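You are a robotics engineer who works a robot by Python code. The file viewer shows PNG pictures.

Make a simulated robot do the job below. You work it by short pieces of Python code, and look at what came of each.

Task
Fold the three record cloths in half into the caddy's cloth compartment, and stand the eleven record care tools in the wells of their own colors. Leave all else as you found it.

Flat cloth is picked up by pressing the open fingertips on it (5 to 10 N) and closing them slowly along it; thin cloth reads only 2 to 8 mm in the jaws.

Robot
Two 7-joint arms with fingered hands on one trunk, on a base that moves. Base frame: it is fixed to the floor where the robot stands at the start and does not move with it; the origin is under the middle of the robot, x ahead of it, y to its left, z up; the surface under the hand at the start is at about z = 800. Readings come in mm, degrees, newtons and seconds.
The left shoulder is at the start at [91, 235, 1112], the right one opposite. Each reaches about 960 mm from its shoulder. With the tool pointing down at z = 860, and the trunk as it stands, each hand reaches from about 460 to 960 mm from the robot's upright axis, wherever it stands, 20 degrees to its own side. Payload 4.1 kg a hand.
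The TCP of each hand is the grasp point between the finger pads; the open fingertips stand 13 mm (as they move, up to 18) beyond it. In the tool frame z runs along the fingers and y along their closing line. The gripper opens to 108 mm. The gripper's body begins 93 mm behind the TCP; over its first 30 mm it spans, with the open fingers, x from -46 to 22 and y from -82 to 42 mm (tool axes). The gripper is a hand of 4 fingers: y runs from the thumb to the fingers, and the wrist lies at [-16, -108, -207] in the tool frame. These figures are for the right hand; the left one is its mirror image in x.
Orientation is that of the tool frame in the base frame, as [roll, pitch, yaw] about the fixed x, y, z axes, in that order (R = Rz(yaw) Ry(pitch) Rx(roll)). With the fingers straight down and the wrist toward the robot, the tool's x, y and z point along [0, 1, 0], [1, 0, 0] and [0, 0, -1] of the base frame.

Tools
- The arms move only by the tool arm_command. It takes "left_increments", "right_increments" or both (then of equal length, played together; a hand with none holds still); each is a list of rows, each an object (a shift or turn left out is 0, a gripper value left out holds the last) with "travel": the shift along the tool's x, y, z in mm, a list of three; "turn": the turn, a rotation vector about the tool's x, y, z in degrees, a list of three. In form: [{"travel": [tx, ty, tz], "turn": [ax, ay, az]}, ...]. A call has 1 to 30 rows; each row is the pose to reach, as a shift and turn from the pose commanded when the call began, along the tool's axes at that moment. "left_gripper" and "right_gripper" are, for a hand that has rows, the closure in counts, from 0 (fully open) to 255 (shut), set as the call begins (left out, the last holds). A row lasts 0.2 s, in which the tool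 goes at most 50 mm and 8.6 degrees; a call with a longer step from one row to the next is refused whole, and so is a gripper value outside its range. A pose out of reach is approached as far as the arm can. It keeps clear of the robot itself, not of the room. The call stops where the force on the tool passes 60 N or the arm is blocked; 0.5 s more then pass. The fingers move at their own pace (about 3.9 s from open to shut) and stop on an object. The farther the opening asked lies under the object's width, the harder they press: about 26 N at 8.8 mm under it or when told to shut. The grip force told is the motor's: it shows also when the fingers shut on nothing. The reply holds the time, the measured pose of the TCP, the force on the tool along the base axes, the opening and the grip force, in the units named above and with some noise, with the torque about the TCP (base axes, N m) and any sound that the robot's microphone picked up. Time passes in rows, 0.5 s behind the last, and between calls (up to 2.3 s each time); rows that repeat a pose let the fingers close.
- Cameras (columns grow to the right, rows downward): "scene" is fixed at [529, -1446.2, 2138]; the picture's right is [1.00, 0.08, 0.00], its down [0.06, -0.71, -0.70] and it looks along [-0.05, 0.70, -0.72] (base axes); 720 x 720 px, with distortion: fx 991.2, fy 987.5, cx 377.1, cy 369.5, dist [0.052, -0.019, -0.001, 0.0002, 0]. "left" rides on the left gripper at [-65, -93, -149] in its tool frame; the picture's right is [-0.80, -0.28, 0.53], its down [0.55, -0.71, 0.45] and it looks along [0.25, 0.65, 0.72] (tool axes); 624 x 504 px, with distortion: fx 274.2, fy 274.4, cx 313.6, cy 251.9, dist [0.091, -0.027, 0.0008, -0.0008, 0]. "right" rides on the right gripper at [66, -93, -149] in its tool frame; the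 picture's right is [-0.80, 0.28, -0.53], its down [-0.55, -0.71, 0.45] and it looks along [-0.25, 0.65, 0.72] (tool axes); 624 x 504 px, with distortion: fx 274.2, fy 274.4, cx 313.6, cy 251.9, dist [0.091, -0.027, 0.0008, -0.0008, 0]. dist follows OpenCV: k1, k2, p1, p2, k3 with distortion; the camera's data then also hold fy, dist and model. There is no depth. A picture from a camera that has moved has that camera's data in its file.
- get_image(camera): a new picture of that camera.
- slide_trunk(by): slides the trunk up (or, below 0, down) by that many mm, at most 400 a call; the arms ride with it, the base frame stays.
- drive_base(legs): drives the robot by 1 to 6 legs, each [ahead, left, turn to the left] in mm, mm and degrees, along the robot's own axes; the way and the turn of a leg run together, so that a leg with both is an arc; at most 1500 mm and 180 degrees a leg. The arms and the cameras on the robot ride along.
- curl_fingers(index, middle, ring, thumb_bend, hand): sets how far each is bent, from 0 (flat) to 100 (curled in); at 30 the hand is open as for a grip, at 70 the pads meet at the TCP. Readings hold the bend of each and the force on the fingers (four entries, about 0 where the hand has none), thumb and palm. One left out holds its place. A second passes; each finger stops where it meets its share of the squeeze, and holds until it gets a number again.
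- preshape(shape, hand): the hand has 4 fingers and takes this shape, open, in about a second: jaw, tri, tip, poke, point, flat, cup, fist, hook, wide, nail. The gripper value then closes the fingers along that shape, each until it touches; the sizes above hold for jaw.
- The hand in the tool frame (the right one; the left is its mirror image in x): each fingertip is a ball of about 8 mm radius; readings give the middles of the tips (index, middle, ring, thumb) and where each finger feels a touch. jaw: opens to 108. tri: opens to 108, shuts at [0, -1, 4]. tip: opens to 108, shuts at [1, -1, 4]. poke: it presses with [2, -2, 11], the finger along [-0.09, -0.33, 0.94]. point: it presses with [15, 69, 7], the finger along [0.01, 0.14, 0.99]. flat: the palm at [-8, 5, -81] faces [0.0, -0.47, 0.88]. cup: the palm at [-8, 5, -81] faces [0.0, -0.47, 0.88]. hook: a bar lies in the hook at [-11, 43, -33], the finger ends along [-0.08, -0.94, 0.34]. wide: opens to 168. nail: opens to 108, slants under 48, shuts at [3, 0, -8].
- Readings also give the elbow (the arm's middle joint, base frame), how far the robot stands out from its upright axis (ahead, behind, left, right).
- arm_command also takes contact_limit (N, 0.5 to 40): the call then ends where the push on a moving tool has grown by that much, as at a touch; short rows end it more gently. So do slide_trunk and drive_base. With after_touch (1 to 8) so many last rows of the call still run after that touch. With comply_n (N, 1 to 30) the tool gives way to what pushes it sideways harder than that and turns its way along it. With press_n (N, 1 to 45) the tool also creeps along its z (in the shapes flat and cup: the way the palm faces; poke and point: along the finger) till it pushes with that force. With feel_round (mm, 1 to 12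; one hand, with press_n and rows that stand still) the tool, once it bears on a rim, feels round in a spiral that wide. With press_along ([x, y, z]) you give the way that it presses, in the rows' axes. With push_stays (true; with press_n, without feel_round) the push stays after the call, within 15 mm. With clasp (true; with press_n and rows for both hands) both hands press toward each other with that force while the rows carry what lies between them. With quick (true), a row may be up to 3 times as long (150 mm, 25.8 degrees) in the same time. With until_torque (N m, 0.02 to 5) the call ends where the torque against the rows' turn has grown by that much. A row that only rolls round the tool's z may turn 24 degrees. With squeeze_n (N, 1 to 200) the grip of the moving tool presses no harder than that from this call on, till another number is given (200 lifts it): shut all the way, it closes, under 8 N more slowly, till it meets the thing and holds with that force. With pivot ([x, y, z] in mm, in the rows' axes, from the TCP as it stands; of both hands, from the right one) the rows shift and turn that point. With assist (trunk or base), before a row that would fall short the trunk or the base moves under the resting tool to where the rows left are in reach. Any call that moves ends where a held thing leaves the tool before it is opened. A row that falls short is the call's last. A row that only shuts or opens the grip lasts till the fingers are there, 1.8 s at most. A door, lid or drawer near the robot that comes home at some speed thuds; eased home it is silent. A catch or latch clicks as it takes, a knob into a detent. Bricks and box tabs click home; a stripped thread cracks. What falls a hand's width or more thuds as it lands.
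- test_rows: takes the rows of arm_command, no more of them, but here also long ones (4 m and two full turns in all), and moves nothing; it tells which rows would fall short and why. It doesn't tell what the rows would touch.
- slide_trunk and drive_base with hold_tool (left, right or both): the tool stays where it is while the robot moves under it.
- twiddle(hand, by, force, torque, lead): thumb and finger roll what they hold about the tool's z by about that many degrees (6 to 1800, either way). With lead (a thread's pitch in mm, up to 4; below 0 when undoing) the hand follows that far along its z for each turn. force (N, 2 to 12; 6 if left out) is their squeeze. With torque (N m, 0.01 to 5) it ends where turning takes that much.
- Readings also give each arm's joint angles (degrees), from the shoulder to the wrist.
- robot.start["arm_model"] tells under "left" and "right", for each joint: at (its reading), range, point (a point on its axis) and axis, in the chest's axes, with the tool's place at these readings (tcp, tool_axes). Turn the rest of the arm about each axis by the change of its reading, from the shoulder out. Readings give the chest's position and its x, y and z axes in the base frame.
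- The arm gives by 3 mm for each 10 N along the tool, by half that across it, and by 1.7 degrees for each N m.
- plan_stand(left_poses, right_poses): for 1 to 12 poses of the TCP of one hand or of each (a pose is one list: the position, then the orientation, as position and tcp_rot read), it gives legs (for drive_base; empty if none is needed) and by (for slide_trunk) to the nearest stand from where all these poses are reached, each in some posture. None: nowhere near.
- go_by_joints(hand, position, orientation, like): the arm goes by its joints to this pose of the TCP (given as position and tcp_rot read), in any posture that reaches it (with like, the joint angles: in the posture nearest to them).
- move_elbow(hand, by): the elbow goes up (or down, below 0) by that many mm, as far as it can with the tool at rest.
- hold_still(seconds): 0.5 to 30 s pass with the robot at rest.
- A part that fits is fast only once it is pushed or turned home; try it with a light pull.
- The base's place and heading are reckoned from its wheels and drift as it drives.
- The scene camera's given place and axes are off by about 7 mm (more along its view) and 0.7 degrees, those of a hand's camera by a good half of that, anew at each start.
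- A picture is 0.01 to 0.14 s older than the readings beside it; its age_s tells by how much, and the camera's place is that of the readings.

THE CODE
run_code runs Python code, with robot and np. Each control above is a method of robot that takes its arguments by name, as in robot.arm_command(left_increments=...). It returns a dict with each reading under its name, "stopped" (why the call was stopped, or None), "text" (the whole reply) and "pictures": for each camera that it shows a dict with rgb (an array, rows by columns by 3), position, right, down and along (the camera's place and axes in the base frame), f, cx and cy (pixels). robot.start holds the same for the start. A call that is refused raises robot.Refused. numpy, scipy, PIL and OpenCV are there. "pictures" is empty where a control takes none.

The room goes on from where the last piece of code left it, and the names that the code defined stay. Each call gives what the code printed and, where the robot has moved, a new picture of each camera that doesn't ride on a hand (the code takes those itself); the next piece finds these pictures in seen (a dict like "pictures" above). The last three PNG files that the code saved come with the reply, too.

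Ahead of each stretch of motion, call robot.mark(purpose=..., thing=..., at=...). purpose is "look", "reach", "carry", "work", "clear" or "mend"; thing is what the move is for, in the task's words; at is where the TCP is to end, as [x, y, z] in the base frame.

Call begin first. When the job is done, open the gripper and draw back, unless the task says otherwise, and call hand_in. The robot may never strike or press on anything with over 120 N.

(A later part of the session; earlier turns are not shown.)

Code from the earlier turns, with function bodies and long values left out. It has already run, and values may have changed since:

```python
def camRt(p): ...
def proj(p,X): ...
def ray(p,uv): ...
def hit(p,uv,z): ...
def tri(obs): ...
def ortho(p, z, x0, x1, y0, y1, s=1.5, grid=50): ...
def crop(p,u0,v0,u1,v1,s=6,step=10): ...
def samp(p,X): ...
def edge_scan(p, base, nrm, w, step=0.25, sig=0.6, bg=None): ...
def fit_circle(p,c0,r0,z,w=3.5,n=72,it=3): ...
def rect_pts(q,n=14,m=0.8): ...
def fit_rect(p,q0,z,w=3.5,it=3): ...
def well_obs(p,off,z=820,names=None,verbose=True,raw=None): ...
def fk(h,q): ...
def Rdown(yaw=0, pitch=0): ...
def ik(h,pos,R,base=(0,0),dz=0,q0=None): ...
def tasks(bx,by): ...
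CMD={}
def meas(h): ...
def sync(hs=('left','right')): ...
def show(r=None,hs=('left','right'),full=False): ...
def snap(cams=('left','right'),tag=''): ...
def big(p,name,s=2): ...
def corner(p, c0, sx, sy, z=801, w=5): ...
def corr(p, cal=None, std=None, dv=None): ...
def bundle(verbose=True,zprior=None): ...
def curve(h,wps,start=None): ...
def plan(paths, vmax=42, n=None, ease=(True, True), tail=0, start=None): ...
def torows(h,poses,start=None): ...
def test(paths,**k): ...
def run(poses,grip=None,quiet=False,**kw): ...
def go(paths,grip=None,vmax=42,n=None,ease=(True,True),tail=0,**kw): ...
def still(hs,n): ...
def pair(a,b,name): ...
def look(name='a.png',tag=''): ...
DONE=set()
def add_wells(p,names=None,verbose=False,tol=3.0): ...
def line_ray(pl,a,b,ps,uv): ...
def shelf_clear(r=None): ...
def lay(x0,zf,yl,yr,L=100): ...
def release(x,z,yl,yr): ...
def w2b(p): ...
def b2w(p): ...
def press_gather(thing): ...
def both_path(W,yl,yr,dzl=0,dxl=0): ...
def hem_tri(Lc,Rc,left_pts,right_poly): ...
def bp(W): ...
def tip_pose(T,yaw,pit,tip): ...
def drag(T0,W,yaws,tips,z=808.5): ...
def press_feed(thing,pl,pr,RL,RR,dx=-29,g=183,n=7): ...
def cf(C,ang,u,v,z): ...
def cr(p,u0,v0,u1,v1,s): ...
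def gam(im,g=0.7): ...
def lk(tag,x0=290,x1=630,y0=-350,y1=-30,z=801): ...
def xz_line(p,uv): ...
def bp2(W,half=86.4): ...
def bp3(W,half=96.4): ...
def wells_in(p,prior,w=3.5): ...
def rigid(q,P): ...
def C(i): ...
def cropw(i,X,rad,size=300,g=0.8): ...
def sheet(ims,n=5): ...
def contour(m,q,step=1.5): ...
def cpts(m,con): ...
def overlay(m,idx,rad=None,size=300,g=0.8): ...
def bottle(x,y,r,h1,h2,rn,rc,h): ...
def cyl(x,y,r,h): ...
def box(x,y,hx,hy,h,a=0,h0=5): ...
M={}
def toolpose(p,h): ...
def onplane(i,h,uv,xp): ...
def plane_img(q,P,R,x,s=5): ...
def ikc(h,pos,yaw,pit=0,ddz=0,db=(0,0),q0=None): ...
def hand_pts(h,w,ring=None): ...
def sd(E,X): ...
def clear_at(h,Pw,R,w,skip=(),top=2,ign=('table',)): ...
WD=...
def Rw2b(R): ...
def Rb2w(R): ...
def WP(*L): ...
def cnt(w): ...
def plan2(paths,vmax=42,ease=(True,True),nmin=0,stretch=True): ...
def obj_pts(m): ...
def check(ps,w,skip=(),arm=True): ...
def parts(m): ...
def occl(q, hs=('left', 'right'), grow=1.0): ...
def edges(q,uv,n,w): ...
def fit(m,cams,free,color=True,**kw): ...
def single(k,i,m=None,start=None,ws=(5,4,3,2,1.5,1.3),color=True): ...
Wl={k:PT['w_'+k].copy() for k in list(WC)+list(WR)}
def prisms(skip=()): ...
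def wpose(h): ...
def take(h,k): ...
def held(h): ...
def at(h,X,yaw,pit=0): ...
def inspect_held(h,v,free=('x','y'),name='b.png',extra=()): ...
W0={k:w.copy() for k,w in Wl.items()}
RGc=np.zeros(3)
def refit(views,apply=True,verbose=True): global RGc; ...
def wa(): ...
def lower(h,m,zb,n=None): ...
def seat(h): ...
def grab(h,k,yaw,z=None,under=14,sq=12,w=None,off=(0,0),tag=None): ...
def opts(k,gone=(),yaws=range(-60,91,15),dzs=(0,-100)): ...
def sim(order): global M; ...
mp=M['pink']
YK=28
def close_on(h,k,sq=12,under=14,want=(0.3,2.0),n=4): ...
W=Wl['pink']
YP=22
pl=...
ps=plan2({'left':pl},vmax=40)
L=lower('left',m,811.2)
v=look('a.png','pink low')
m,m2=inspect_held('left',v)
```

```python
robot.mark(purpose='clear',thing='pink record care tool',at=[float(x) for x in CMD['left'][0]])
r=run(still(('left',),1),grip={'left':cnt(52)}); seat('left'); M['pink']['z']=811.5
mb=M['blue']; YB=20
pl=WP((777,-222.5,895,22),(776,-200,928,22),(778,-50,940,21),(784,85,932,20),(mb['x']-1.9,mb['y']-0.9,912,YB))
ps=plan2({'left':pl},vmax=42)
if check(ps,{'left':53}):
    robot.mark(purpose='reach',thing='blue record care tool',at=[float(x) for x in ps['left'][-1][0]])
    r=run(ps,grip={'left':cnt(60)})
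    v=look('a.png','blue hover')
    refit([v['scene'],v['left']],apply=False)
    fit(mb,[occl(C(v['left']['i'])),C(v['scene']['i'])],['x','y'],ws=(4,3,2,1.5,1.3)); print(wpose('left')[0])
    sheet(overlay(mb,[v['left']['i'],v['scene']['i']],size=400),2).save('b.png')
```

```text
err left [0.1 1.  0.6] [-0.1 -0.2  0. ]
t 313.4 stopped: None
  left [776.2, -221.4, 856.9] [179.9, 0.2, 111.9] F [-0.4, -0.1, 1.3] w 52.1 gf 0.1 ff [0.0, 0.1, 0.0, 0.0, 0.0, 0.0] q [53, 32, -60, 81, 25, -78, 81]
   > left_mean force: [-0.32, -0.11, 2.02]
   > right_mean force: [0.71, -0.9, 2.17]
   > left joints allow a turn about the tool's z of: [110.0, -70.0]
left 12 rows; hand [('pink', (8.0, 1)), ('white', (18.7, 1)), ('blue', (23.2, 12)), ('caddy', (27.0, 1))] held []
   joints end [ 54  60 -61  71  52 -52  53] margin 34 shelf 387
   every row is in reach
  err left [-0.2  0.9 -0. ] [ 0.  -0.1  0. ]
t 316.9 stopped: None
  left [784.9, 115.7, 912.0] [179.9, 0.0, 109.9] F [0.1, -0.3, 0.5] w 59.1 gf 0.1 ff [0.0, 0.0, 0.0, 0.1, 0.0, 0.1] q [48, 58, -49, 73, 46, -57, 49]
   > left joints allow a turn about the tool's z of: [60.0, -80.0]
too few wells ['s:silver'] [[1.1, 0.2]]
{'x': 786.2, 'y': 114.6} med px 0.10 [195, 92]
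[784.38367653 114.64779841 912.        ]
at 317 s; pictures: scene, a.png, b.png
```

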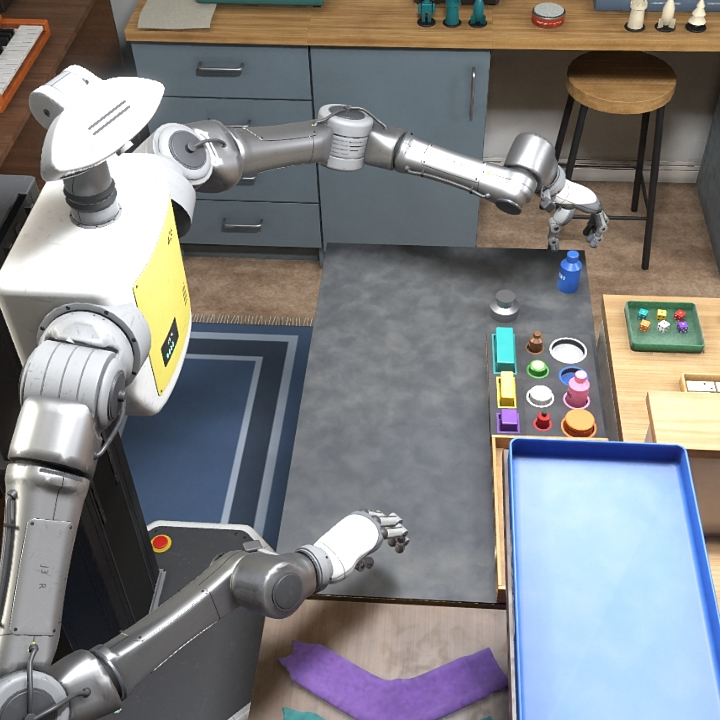

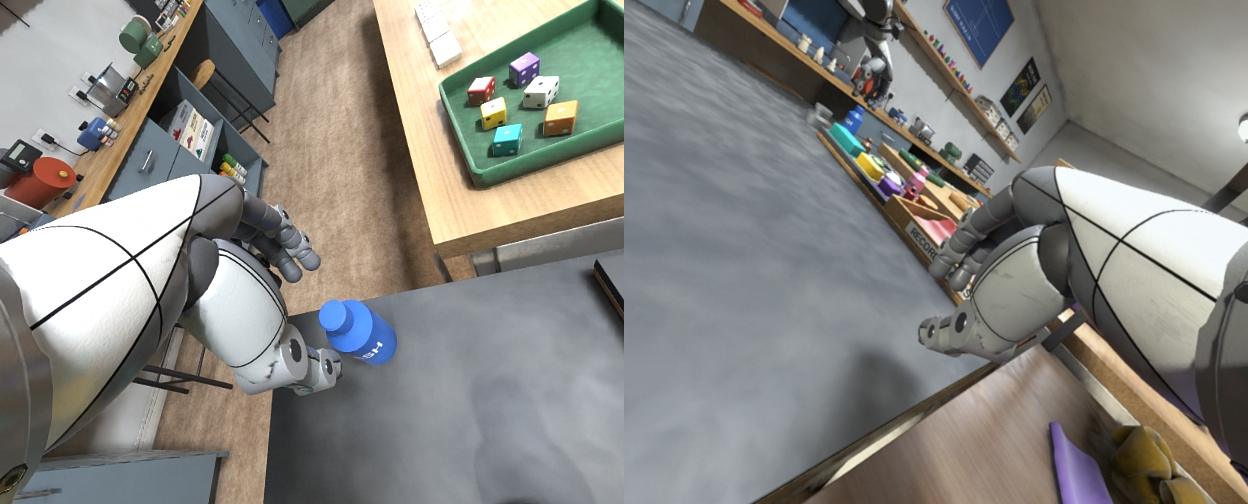

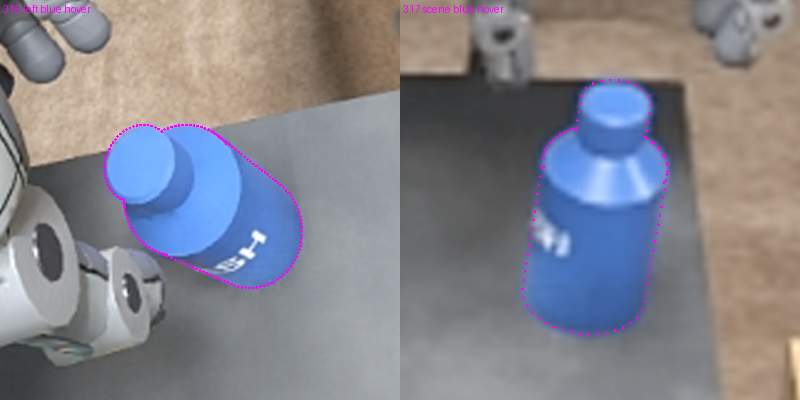

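```python
RGc=RGc+np.array([0.9,0.3,0])
for k in Wl:
    Wl[k][:2]=rigid(RGc,W0[k][:2])
    if k in DONE: M[k].update(x=Wl[k][0],y=Wl[k][1])
v=grab('left','blue',YB,off=(-2.0,-0.7),sq=15)
```

```text
left 5 rows; hand [('blue', (7.5, 4)), ('desk', (34.1, 5)), ('table', (40.0, 5))] held []
   joints end [ 47  52 -51  64  44 -51  48] margin 59 shelf 723
   every row is in reach
  err left [ 0.5  0.4 -0.6] [ 0.  -0.1  0. ]
t 319.7 stopped: None
  left [785.4, 114.5, 851.4] [179.9, 0.0, 109.9] F [0.1, -0.8, 0.5] w 36.7 gf 14.7 ff [7.4, 4.2, 0.1, 0.0, 12.2, 0.0] q [46, 54, -51, 67, 43, -51, 50]
   > left_mean force: [0.1, -0.68, 0.57]
   > left_touch: [[-7.1, 20.1, 3.9], [6.7, 20.8, 4.6], -, [1.4, -19.4, 2.8]]
   > right_mean force: [0.68, -0.82, 1.95]
   > left joints allow a turn about the tool's z of: [50.0, -70.0]
{'x': 787.0, 'y': 114.5} med px 0.10 [140, 92]
{'x': 786.6, 'y': 114.9, 'tx': 0.8, 'ty': 0.4} med px 0.10 [141, 91]
moved 0.7 -0.1 tcp [784.9 113.4 851.4]
at 320 s; pictures: scene, a.png, b.png
```

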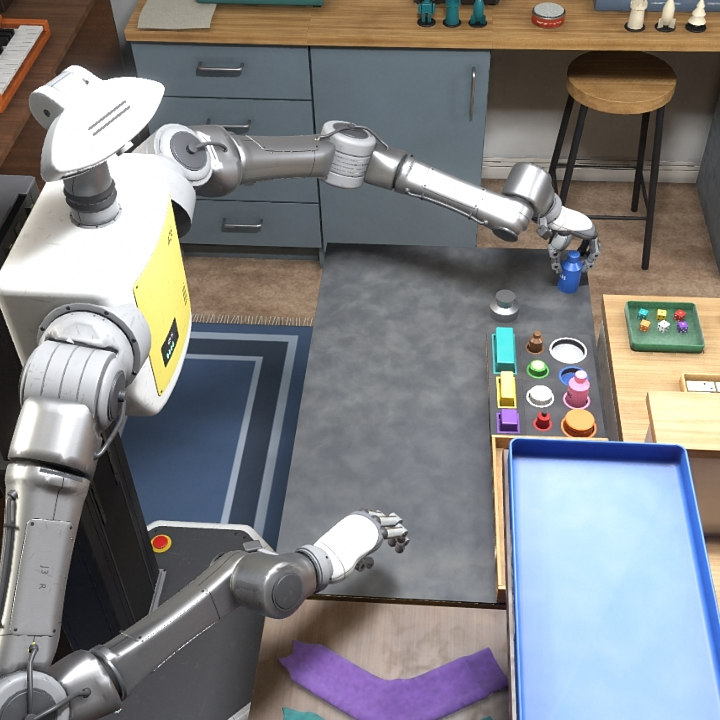

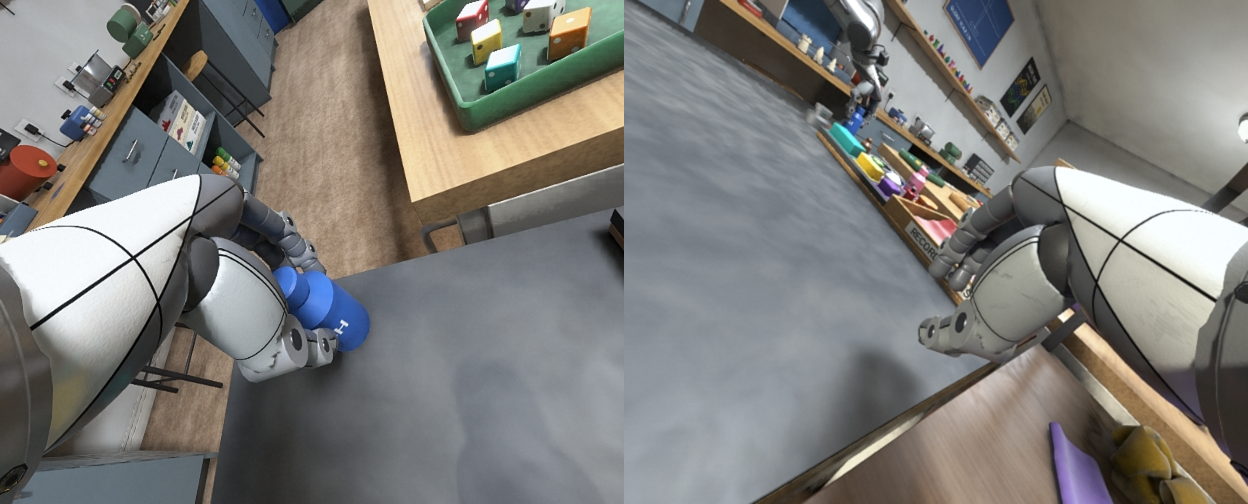

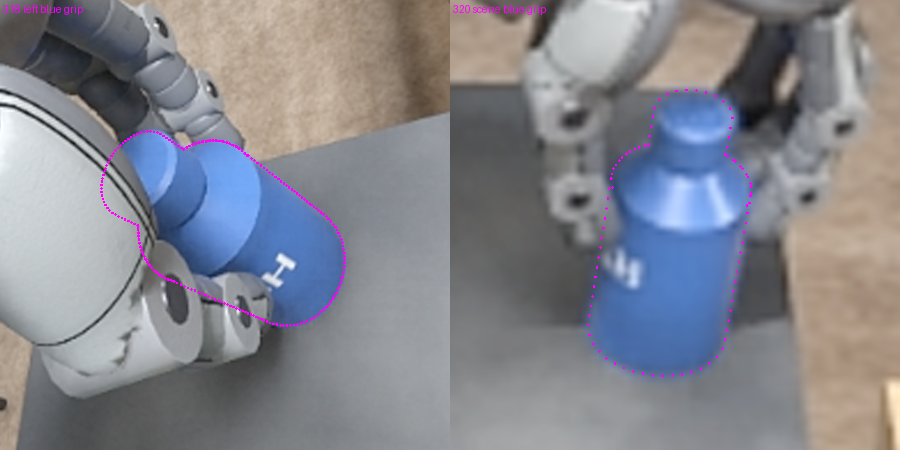

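```python
take('left','blue'); W=Wl['blue']; YP=18
pl=[at('left',(mb['x']-1,mb['y']-3,828),YB),at('left',(782,50,858),20),at('left',(778,-70,864),19),at('left',(W[0],W[1]+14,852),YP),at('left',(W[0],W[1],830),YP)]
ps=plan2({'left':pl},vmax=38)
if check(ps,{'left':42}):
    robot.mark(purpose='carry',thing='blue record care tool',at=[float(x) for x in ps['left'][-1][0]])
    r=run(ps)
    v=look('a.png','blue over well')
    m,m2=inspect_held('left',v)
```

```text
left blue in hand [ 0.3  2.2 51.4]
left 11 rows; hand [('pink', (35.8, 11)), ('desk', (40.7, 1)), ('green', (42.2, 11)), ('table', (45.4, 1))] held [('caddy', (7.0, 11)), ('pink', (19.1, 11)), ('green', (29.7, 11))]
   joints end [ 54  40 -61  84  31 -73  75] margin 40 shelf 452
   every row is in reach
  err left [ 0.5  1.  -0. ] [ 0.  -0.   0.1]
t 323.1 stopped: None
  left [775.9, -163.0, 881.4] [180.0, 0.0, 108.0] F [-0.4, -0.9, 0.3] w 37.0 gf 14.9 ff [8.2, 4.5, 0.0, 0.0, 12.4, 0.0] q [52, 39, -57, 86, 28, -75, 74]
   > left_touch: [[-6.2, 21.0, 4.0], [6.5, 21.3, 3.4], -, [0.8, -18.5, 2.2]]
   > left joints allow a turn about the tool's z of: [110.0, -80.0]
{'x': 777.5, 'y': -163.6} med px 0.11 [103]
{'x': 777.3, 'y': -163.0, 'tx': 0.6, 'ty': 0.4} med px 0.10 [103]
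expected [ 777.9 -163.1  830. ] seen-expected [-0.4 -0.5] seen-well [0.1 0.5] a 0
at 323 s; pictures: scene, a.png, b.png
```

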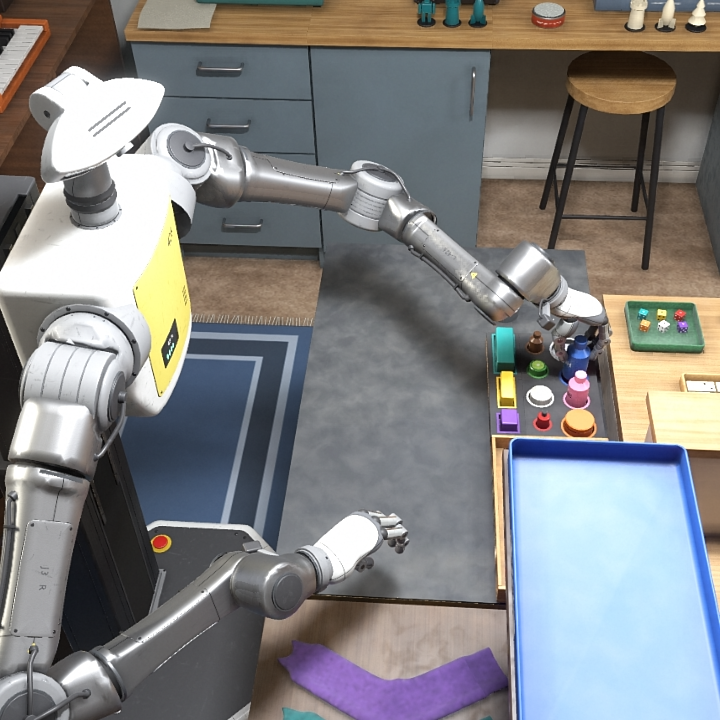

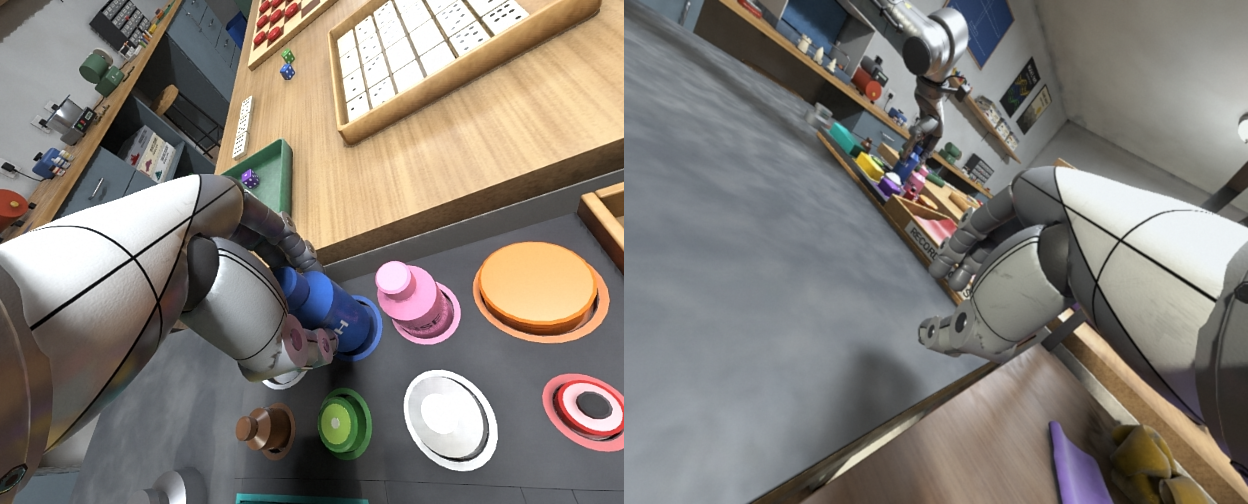

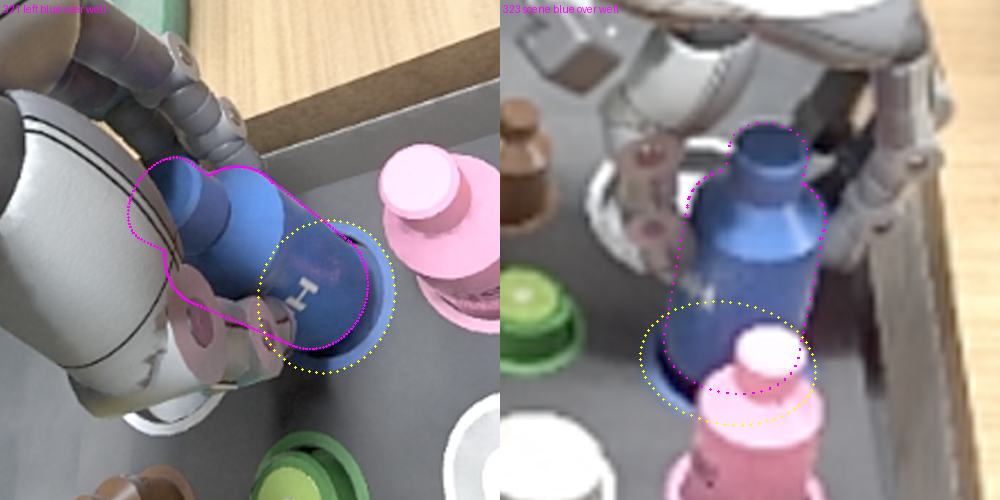

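```python
m['x']=(m['x']+m2['x'])/2; m['y']=(m['y']+m2['y'])/2
L=lower('left',m,811.4)
robot.mark(purpose='carry',thing='blue record care tool',at=[float(x) for x in L[-1][0]])
r=run({'left':L},contact_limit=8)
v=look('a.png','blue low')
m,m2=inspect_held('left',v)
print(M['silver'])
```

```text
err left [0.6 1.2 0.5] [ 0.  -0.   0.1]
t 325.2 stopped: None
  left [776.0, -163.6, 863.3] [180.0, 0.0, 108.0] F [-0.2, -0.8, 1.1] w 37.0 gf 14.4 ff [7.9, 4.6, 0.0, 0.0, 12.4, 0.1] q [51, 38, -57, 84, 27, -73, 74]
   > left_touch: [[-5.8, 21.0, 4.5], [7.6, 21.4, 4.6], -, [0.6, -18.6, 2.9]]
   > left joints allow a turn about the tool's z of: [100.0, -80.0]
{'x': 777.1, 'y': -164.8} med px 0.30 [110]
{'x': 776.3, 'y': -165.0, 'tx': -1.0, 'ty': 1.3} med px 0.13 [113]
expected [ 778.  -163.7  811.9] seen-expected [-0.9 -1.1] seen-well [-0.4 -0.7] a 0
{'kind': 'rev', 'x': 655.2154475876782, 'y': 28.329544530490388, 'z': 800, 'r': 29.004892421134528, 'h1': 20.449987803501518, 'rn': 17, 'h2': 26, 'rc': 18.95370258033877, 'h3': 38, 'h': 44.75385427554622, 'segs': [('r', 0, 'r', 'h1'), ('r', 'h1', 'rn', 'h2'), ('rn', 'h2', 'rn', 'h3'), ('rc', 'h3', 'rc', 'h')], 'tx': 0.0, 'ty': 0.0}
at 325 s; pictures: scene, a.png, b.png
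```

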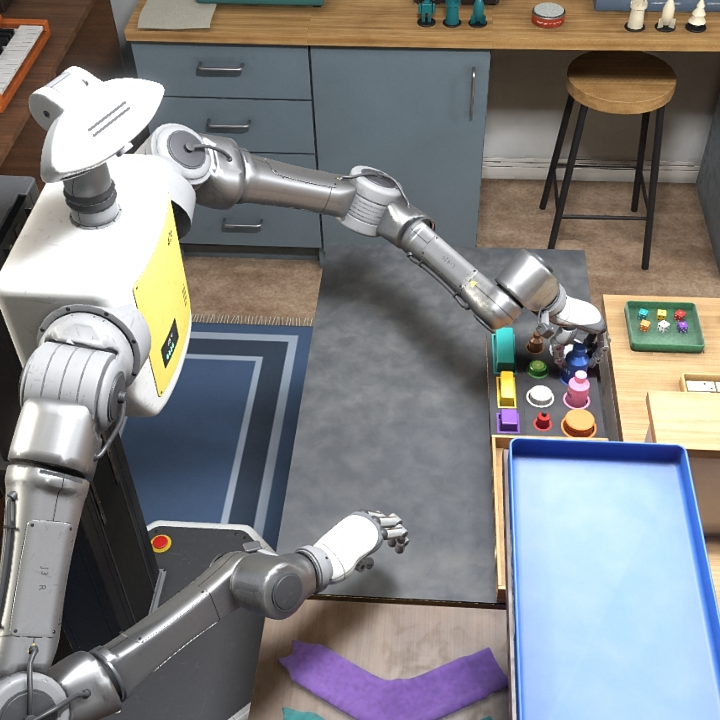

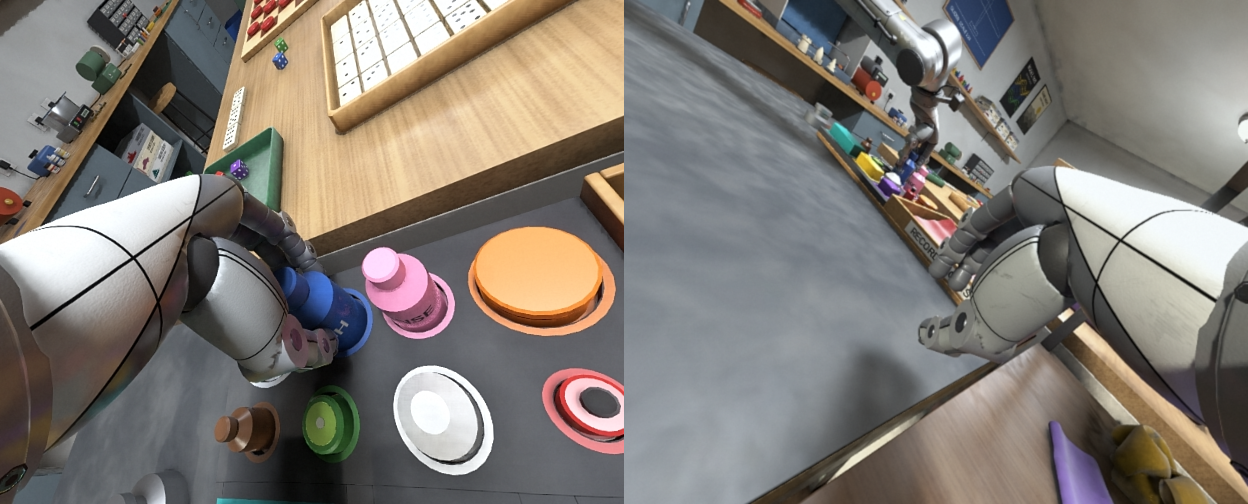

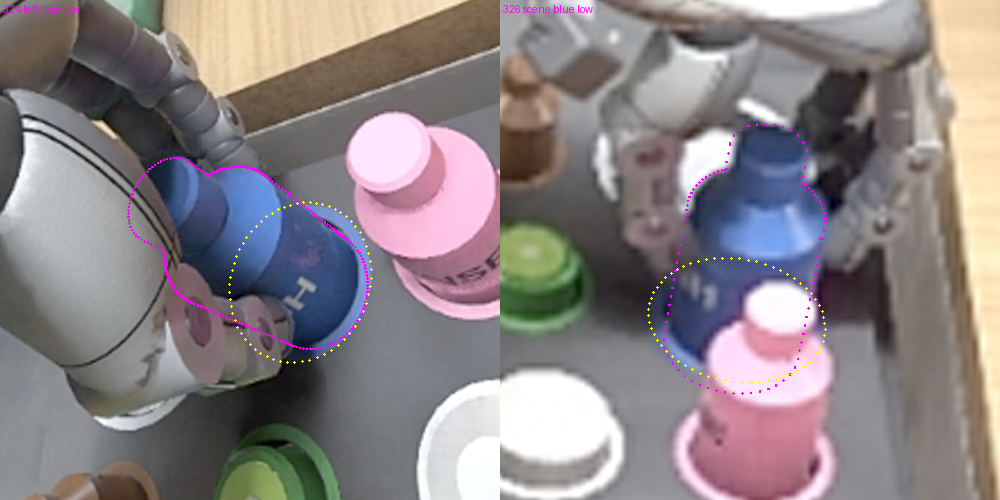

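```python
robot.mark(purpose='clear',thing='blue record care tool',at=[float(x) for x in CMD['left'][0]])
r=run(still(('left',),1),grip={'left':cnt(56)}); seat('left'); M['blue']['z']=811.5
ms=M['silver']; YS=22
pl=WP((775.5,-164.5,903,18),(770,-148,935,18),(715,-55,932,20),(665,15,905,YS),(ms['x']-1.8,ms['y']-1.5,880,YS))
ps=plan2({'left':pl},vmax=40)
if check(ps,{'left':56}):
    robot.mark(purpose='reach',thing='silver record care tool',at=[float(x) for x in ps['left'][-1][0]])
    r=run(ps)
    v=look('a.png','silver hover')
    refit([v['scene'],v['left']],apply=False)
    fit(ms,[occl(C(v['left']['i'])),C(v['scene']['i'])],['x','y'],ws=(4,3,2,1.5,1.3)); print(wpose('left')[0])
    sheet(overlay(ms,[v['left']['i'],v['right']['i'],v['scene']['i']],size=500),3).save('b.png')
```

```text
err left [-0.1  0.5 -0.2] [ 0.  -0.   0.1]
t 326.6 stopped: None
  left [775.3, -164.3, 862.6] [180.0, 0.0, 108.0] F [-0.1, -0.3, 0.9] w 55.1 gf 0.0 ff [0.0, 0.0, 0.1, 0.0, 0.0, 0.0] q [51, 38, -57, 84, 27, -73, 74]
   > left_mean force: [-0.1, -0.24, 1.34]
   > right_mean force: [1.06, -1.16, 2.29]
   > left joints allow a turn about the tool's z of: [100.0, -80.0]
left 10 rows; hand [('blue', (5.8, 1)), ('silver', (27.1, 10)), ('green', (28.5, 1)), ('caddy', (33.2, 1))] held []
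   joints end [ 37  68 -56 107  33 -65  79] margin 37 shelf 450
   every row is in reach
  err left [ 0.5  0.7 -0.3] [-0.1 -0.1 -0.1]
t 329.7 stopped: None
  left [654.3, 28.8, 879.7] [179.9, 0.1, 111.8] F [1.0, 0.3, 0.4] w 55.4 gf 0.0 ff [0.1, 0.0, 0.0, 0.1, 0.1, 0.1] q [31, 65, -46, 107, 30, -68, 74]
   > left joints allow a turn about the tool's z of: [210.0, -110.0]
too few wells ['l:silver'] [[0.4, -0.1]]
{'x': 655.6, 'y': 28.1} med px 0.10 [151, 85]
[653.93956617  27.51396988 879.7       ]
at 330 s; pictures: scene, a.png, b.png
```

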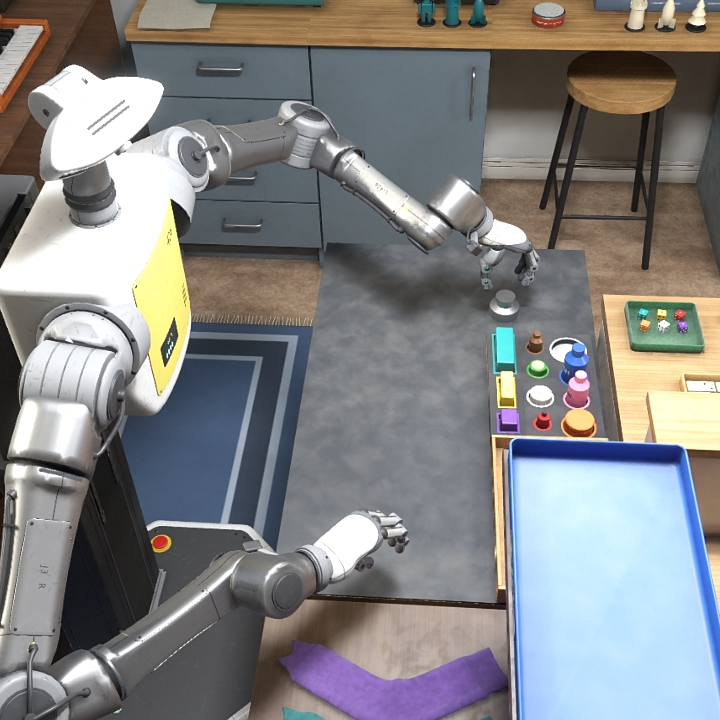

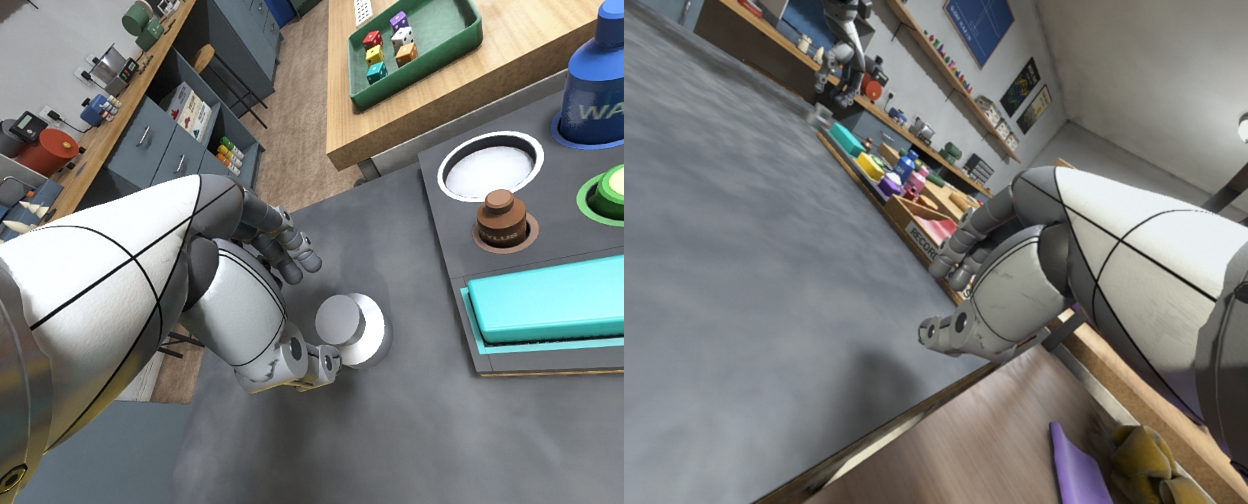

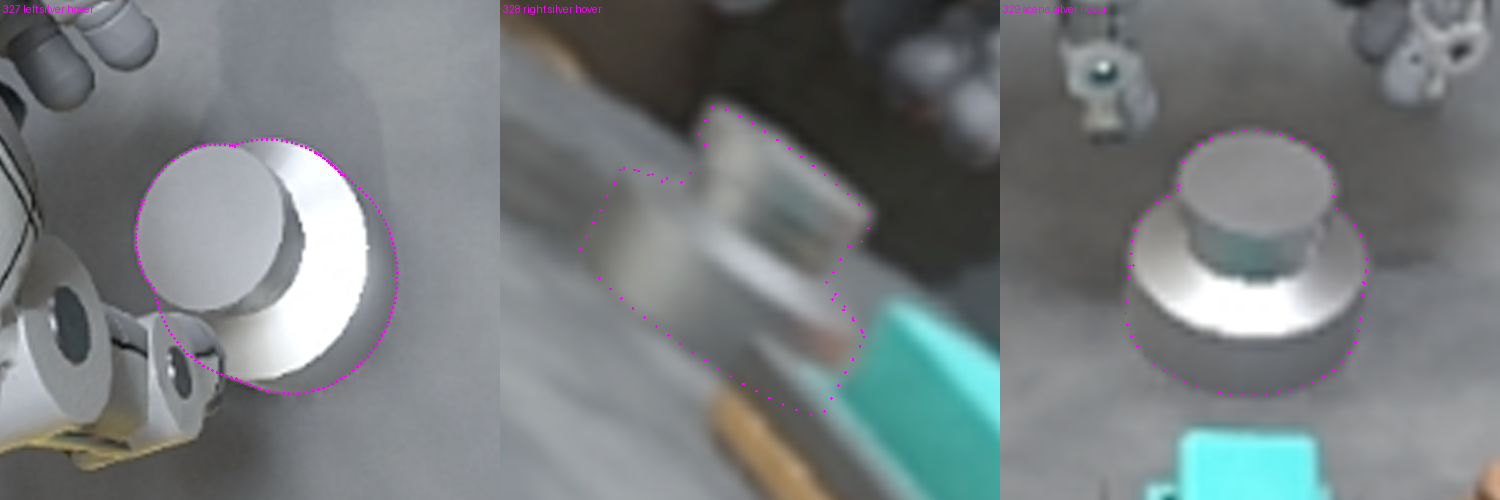

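```python
v=grab('left','silver',YS,z=838.8,off=(-1.8,-1.4),sq=25,under=20)
```

```text
left 4 rows; hand [('silver', (6.1, 4)), ('table', (26.8, 4)), ('caddy', (51.4, 4))] held []
   joints end [ 30  61 -49 102  27 -65  75] margin 39 shelf 638
   every row is in reach
  err left [ 0.2  0.6 -0.3] [-0.1 -0.  -0.1]
t 332.3 stopped: None
  left [653.8, 27.9, 838.5] [-180.0, 0.1, 111.8] F [-0.4, -0.9, 1.1] w 27.0 gf 25.2 ff [13.9, 8.0, 0.1, 0.0, 20.8, 0.0] q [29, 62, -49, 103, 27, -65, 75]
   > left_mean force: [-0.19, -0.67, 1.23]
   > left_touch: [[-7.2, 17.3, 2.6], [7.0, 17.7, 3.2], -, [0.1, -15.1, 1.6]]
   > right_mean force: [0.93, -1.61, 2.01]
   > left joints allow a turn about the tool's z of: [50.0, -120.0]
{'x': 655.7, 'y': 28.0} med px 0.11 [120, 80]
{'x': 655.6, 'y': 28.0, 'tx': -0.0, 'ty': 0.6} med px 0.12 [120, 79]
moved 0.1 -0.1 tcp [653.4  26.6 838.5]
at 332 s; pictures: scene, a.png, b.png
```

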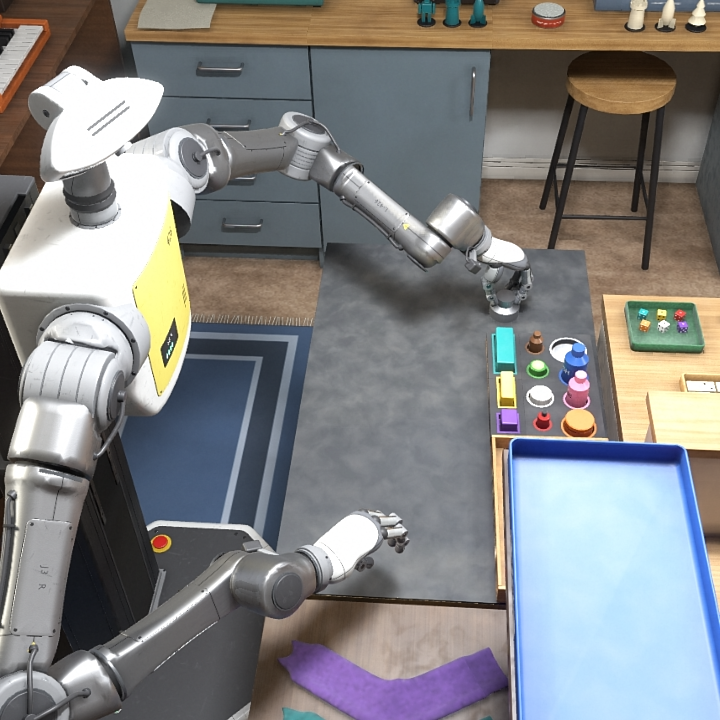

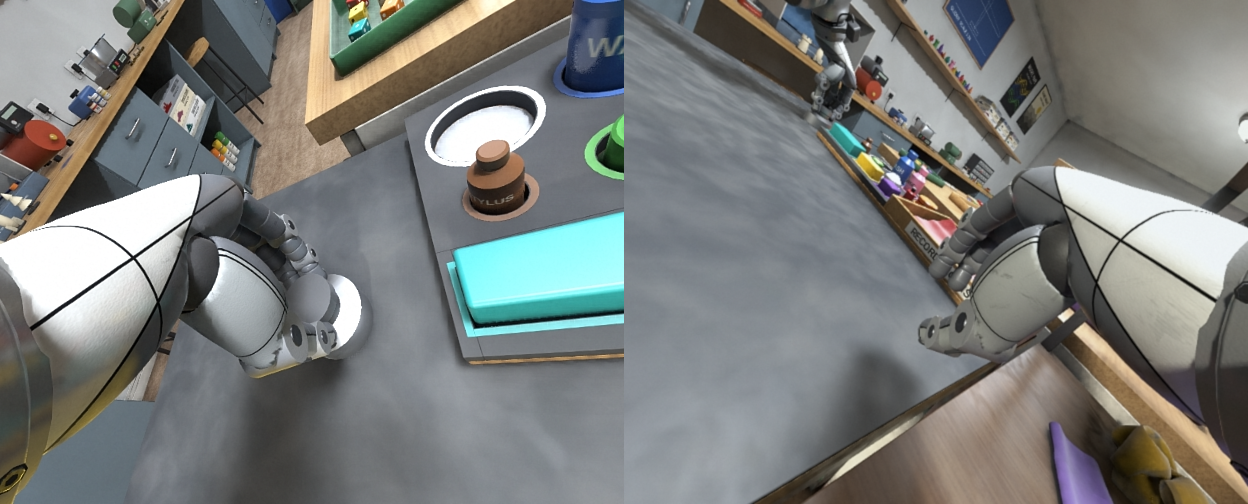

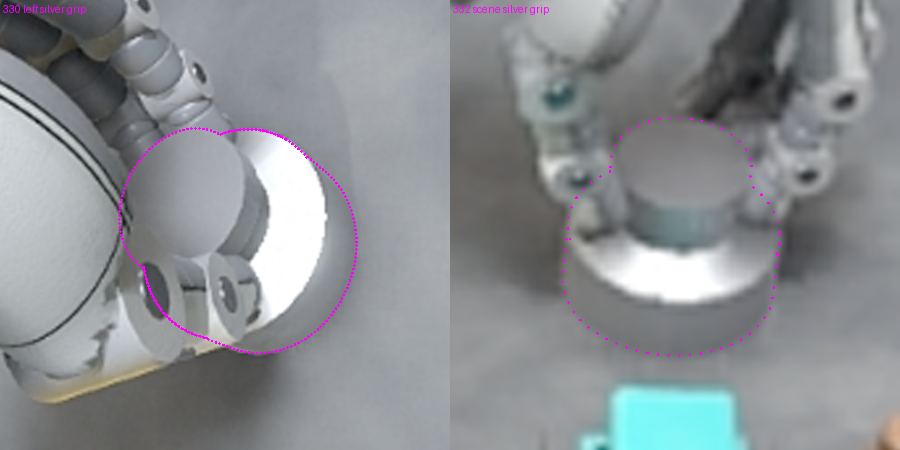

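```python
take('left','silver'); W=Wl['silver']; W[0]+=0.2
for yaw in(35,40,45,50): 
    p,R=at('left',(W[0],W[1],811.5),yaw); print(yaw,clear_at('left',b2w(p),Rdown(yaw),50,('silver',),3,ign=('table',)))
YP=43
pl=[at('left',(ms['x']+4,ms['y'],826),YS+1),at('left',(715,0,852),31),at('left',(762,-58,852),40),at('left',(W[0],W[1]+3,840),YP),at('left',(W[0],W[1],830),YP)]
ps=plan2({'left':pl},vmax=30)
if check(ps,{'left':35}):
    robot.mark(purpose='carry',thing='silver record care tool',at=[float(x) for x in ps['left'][-1][0]])
    r=run(ps)
    v=look('a.png','silver over well')
    m,m2=inspect_held('left',v)
```

```text
left silver in hand [ 0.5  2.6 38.5]
35 [(15.0, 'caddy'), (18.3, 'brown'), (26.8, 'green')]
40 [(15.0, 'caddy'), (21.2, 'brown'), (25.9, 'green')]
45 [(15.0, 'caddy'), (24.2, 'brown'), (24.6, 'blue')]
50 [(15.0, 'caddy'), (21.1, 'blue'), (25.4, 'green')]
left 10 rows; hand [('blue', (27.3, 10)), ('brown', (30.6, 8)), ('table', (31.0, 1)), ('caddy', (33.5, 10))] held [('caddy', (6.9, 10)), ('blue', (19.3, 10)), ('brown', (19.5, 8))]
   joints end [ 58  43 -69  80  35 -81  98] margin 32 shelf 477
   every row is in reach
  err left [0.4 0.2 0.3] [-0.2  0.1 -0.3]
t 334.8 stopped: None
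  left [770.8, -96.2, 868.8] [-179.8, 0.1, 132.6] F [0.3, 0.8, -3.2] w 26.7 gf 24.8 ff [13.3, 7.3, 0.1, 0.0, 20.8, 0.1] q [50, 38, -54, 80, 25, -86, 90]
   > left_touch: [[-8.1, 17.4, 3.2], [6.9, 18.8, 2.8], -, [0.4, -15.3, 1.4]]
   > left joints allow a turn about the tool's z of: [120.0, -60.0]
{'x': 772.9, 'y': -95.9} med px 0.11 [160]
{'x': 772.8, 'y': -96.1, 'tx': -0.9, 'ty': 0.6} med px 0.10 [164]
expected [772.2 -95.3 830.3] seen-expected [ 0.6 -0.6] seen-well [ 1.  -0.6] a 0
at 335 s; pictures: scene, a.png, b.png
```

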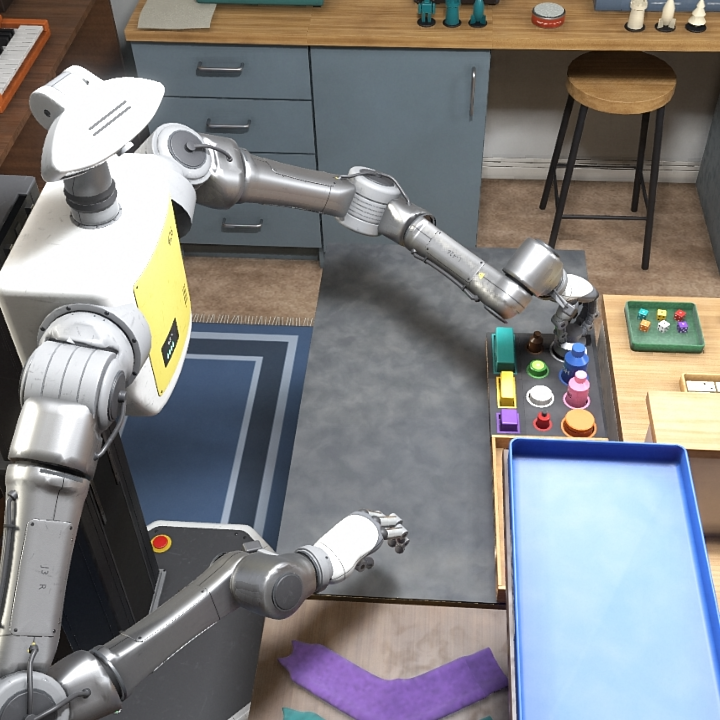

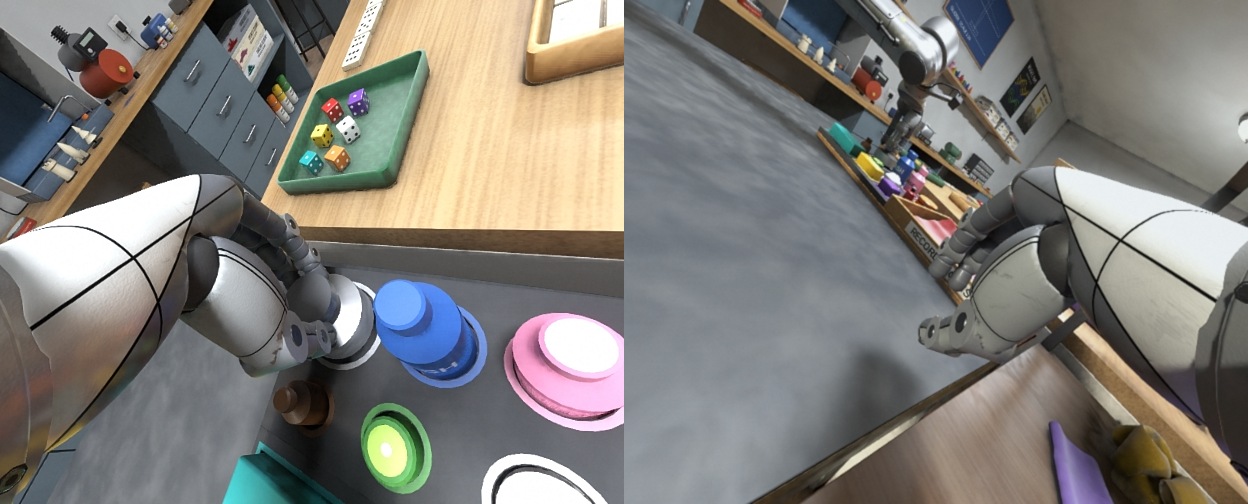

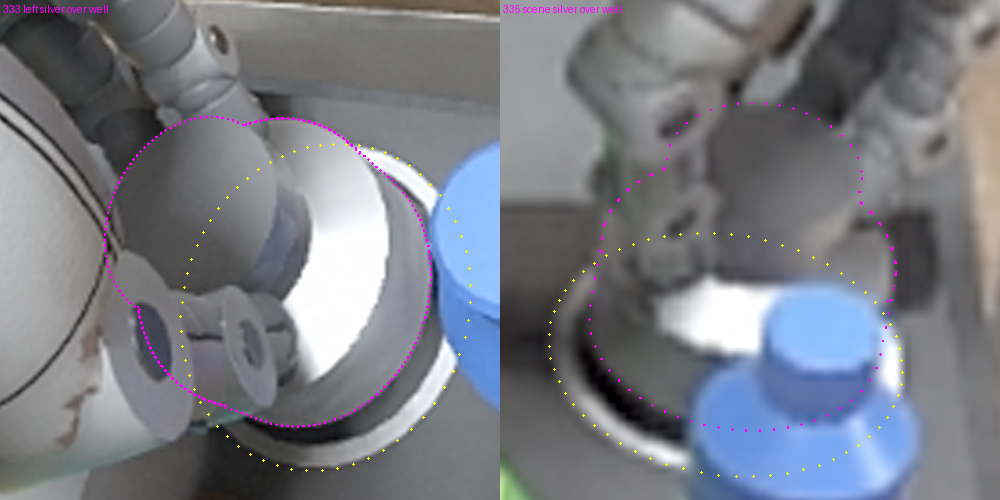

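```python
m['x']=(m['x']+m2['x'])/2; m['y']=(m['y']+m2['y'])/2
L=lower('left',m,811.0)
robot.mark(purpose='carry',thing='silver record care tool',at=[float(x) for x in L[-1][0]])
r=run({'left':L},contact_limit=9)
v=look('a.png','silver low')
m,m2=inspect_held('left',v)
```

```text
err left [ 0.4 -0.2  1. ] [-0.1  0.   0. ]
t 336.2 stopped: None
  left [769.8, -95.9, 850.2] [-179.9, 0.1, 132.9] F [-1.1, 0.0, 0.9] w 26.7 gf 24.4 ff [12.8, 7.3, 0.0, 0.1, 21.7, 0.1] q [49, 37, -54, 79, 23, -84, 90]
   > left_touch: [[-8.2, 16.5, 3.2], [6.3, 17.3, 2.5], -, [0.0, -15.3, 2.5]]
   > left joints allow a turn about the tool's z of: [120.0, -60.0]
{'x': 771.8, 'y': -95.5} med px 0.27 [128]
{'x': 771.7, 'y': -96.8, 'tx': -3.7, 'ty': 0.6} med px 0.25 [132]
expected [771.3 -94.9 811.7] seen-expected [ 0.6 -0.6] seen-well [-0.  -0.2] a 0
at 336 s; pictures: scene, a.png, b.png
```

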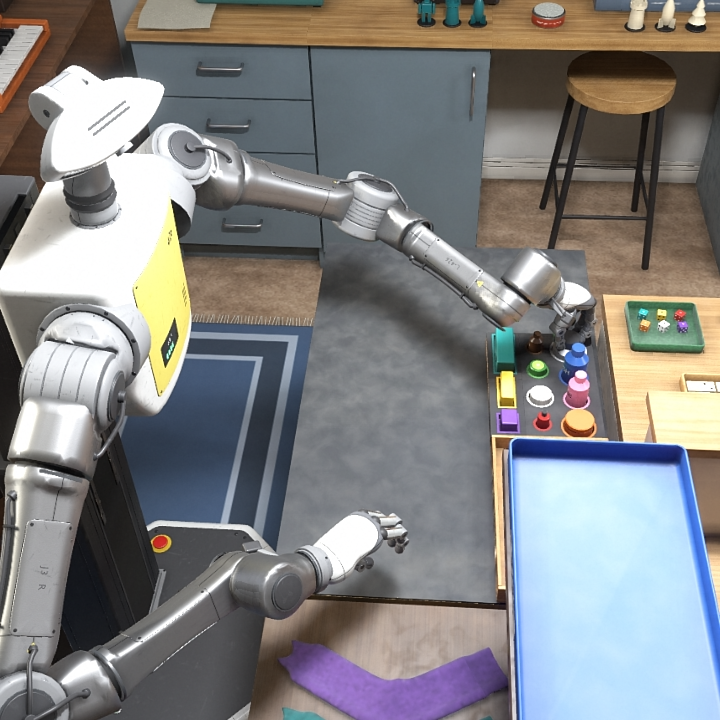

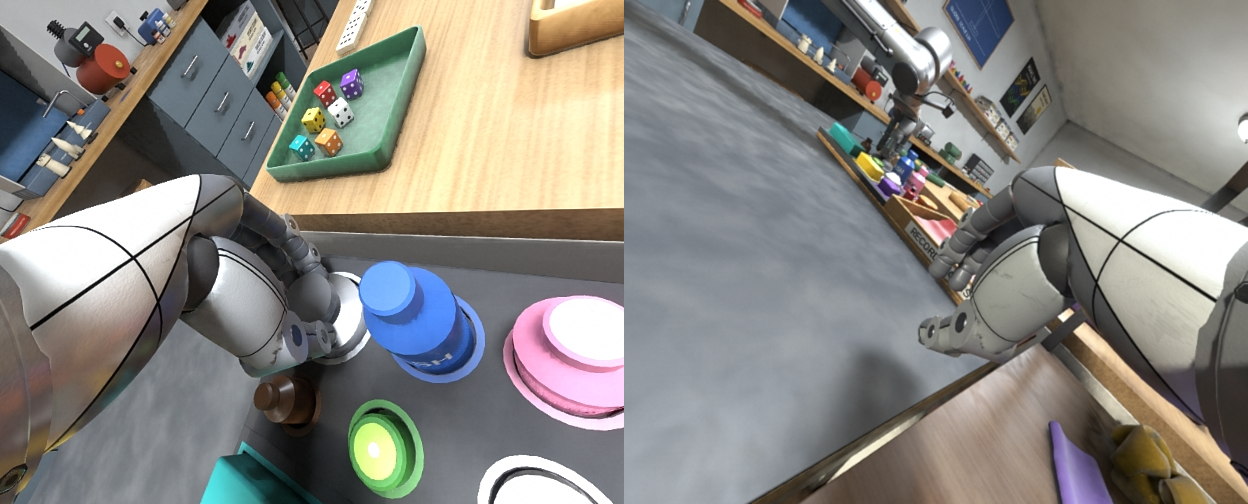

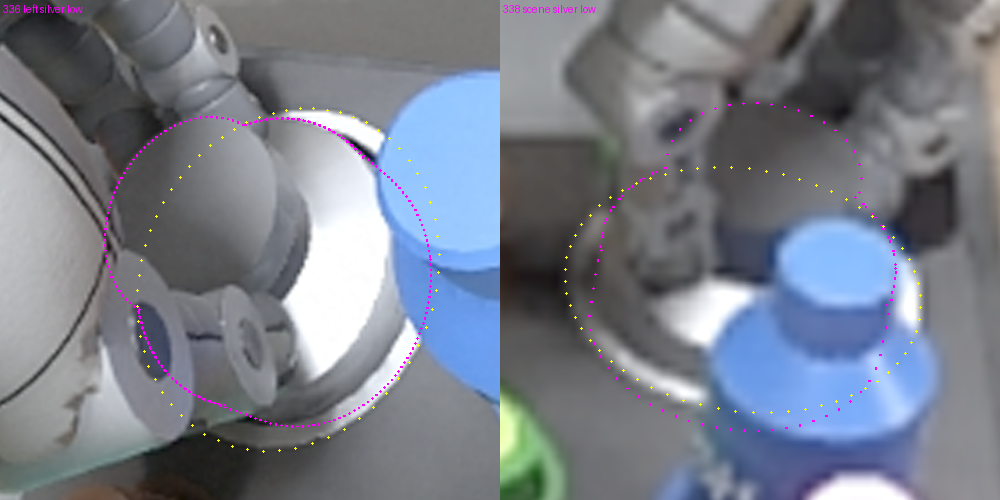

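```python
robot.mark(purpose='clear',thing='silver record care tool',at=[float(x) for x in CMD['left'][0]])
r=run(still(('left',),1),grip={'left':cnt(52)}); seat('left'); M['silver']['z']=811.5
pl=WP((769.5,-95.5,888,43),(745,-75,925,38,3),(640,-40,950,15,10),(560,-20,955,-10,15))
ps=plan2({'left':pl},vmax=40); ps['right']=[CMD['right']]*len(ps['left'])
ok=check(ps,{'left':75,'right':108})
```

```text
err left [0.4 0.6 0.4] [-0.1  0.   0.2]
t 338.4 stopped: None
  left [769.8, -95.1, 849.6] [-179.9, 0.1, 133.1] F [-1.0, -0.1, 0.1] w 51.8 gf 0.0 ff [0.0, 0.1, 0.0, 0.0, 0.0, 0.0] q [49, 37, -54, 78, 24, -84, 90]
   > left_mean force: [-0.81, -0.11, 0.66]
   > right_mean force: [1.8, -2.24, 1.22]
   > left joints allow a turn about the tool's z of: [120.0, -60.0]
left 12 rows; hand [('silver', (15.1, 1)), ('green', (17.6, 1)), ('caddy', (19.8, 1)), ('brown', (22.3, 1))] held []
   joints end [ 37  93 -72 127   2 -32  92] margin 17 shelf 477
right 12 rows; hand [('table', (37.7, 1)), ('nearwall', (131.2, 1)), ('comp', (133.3, 1))] held []
   joints end [  2  71 -47 123 -43  -6  91] margin 14 shelf 329
   every row is in reach
at 338 s; pictures: scene
```

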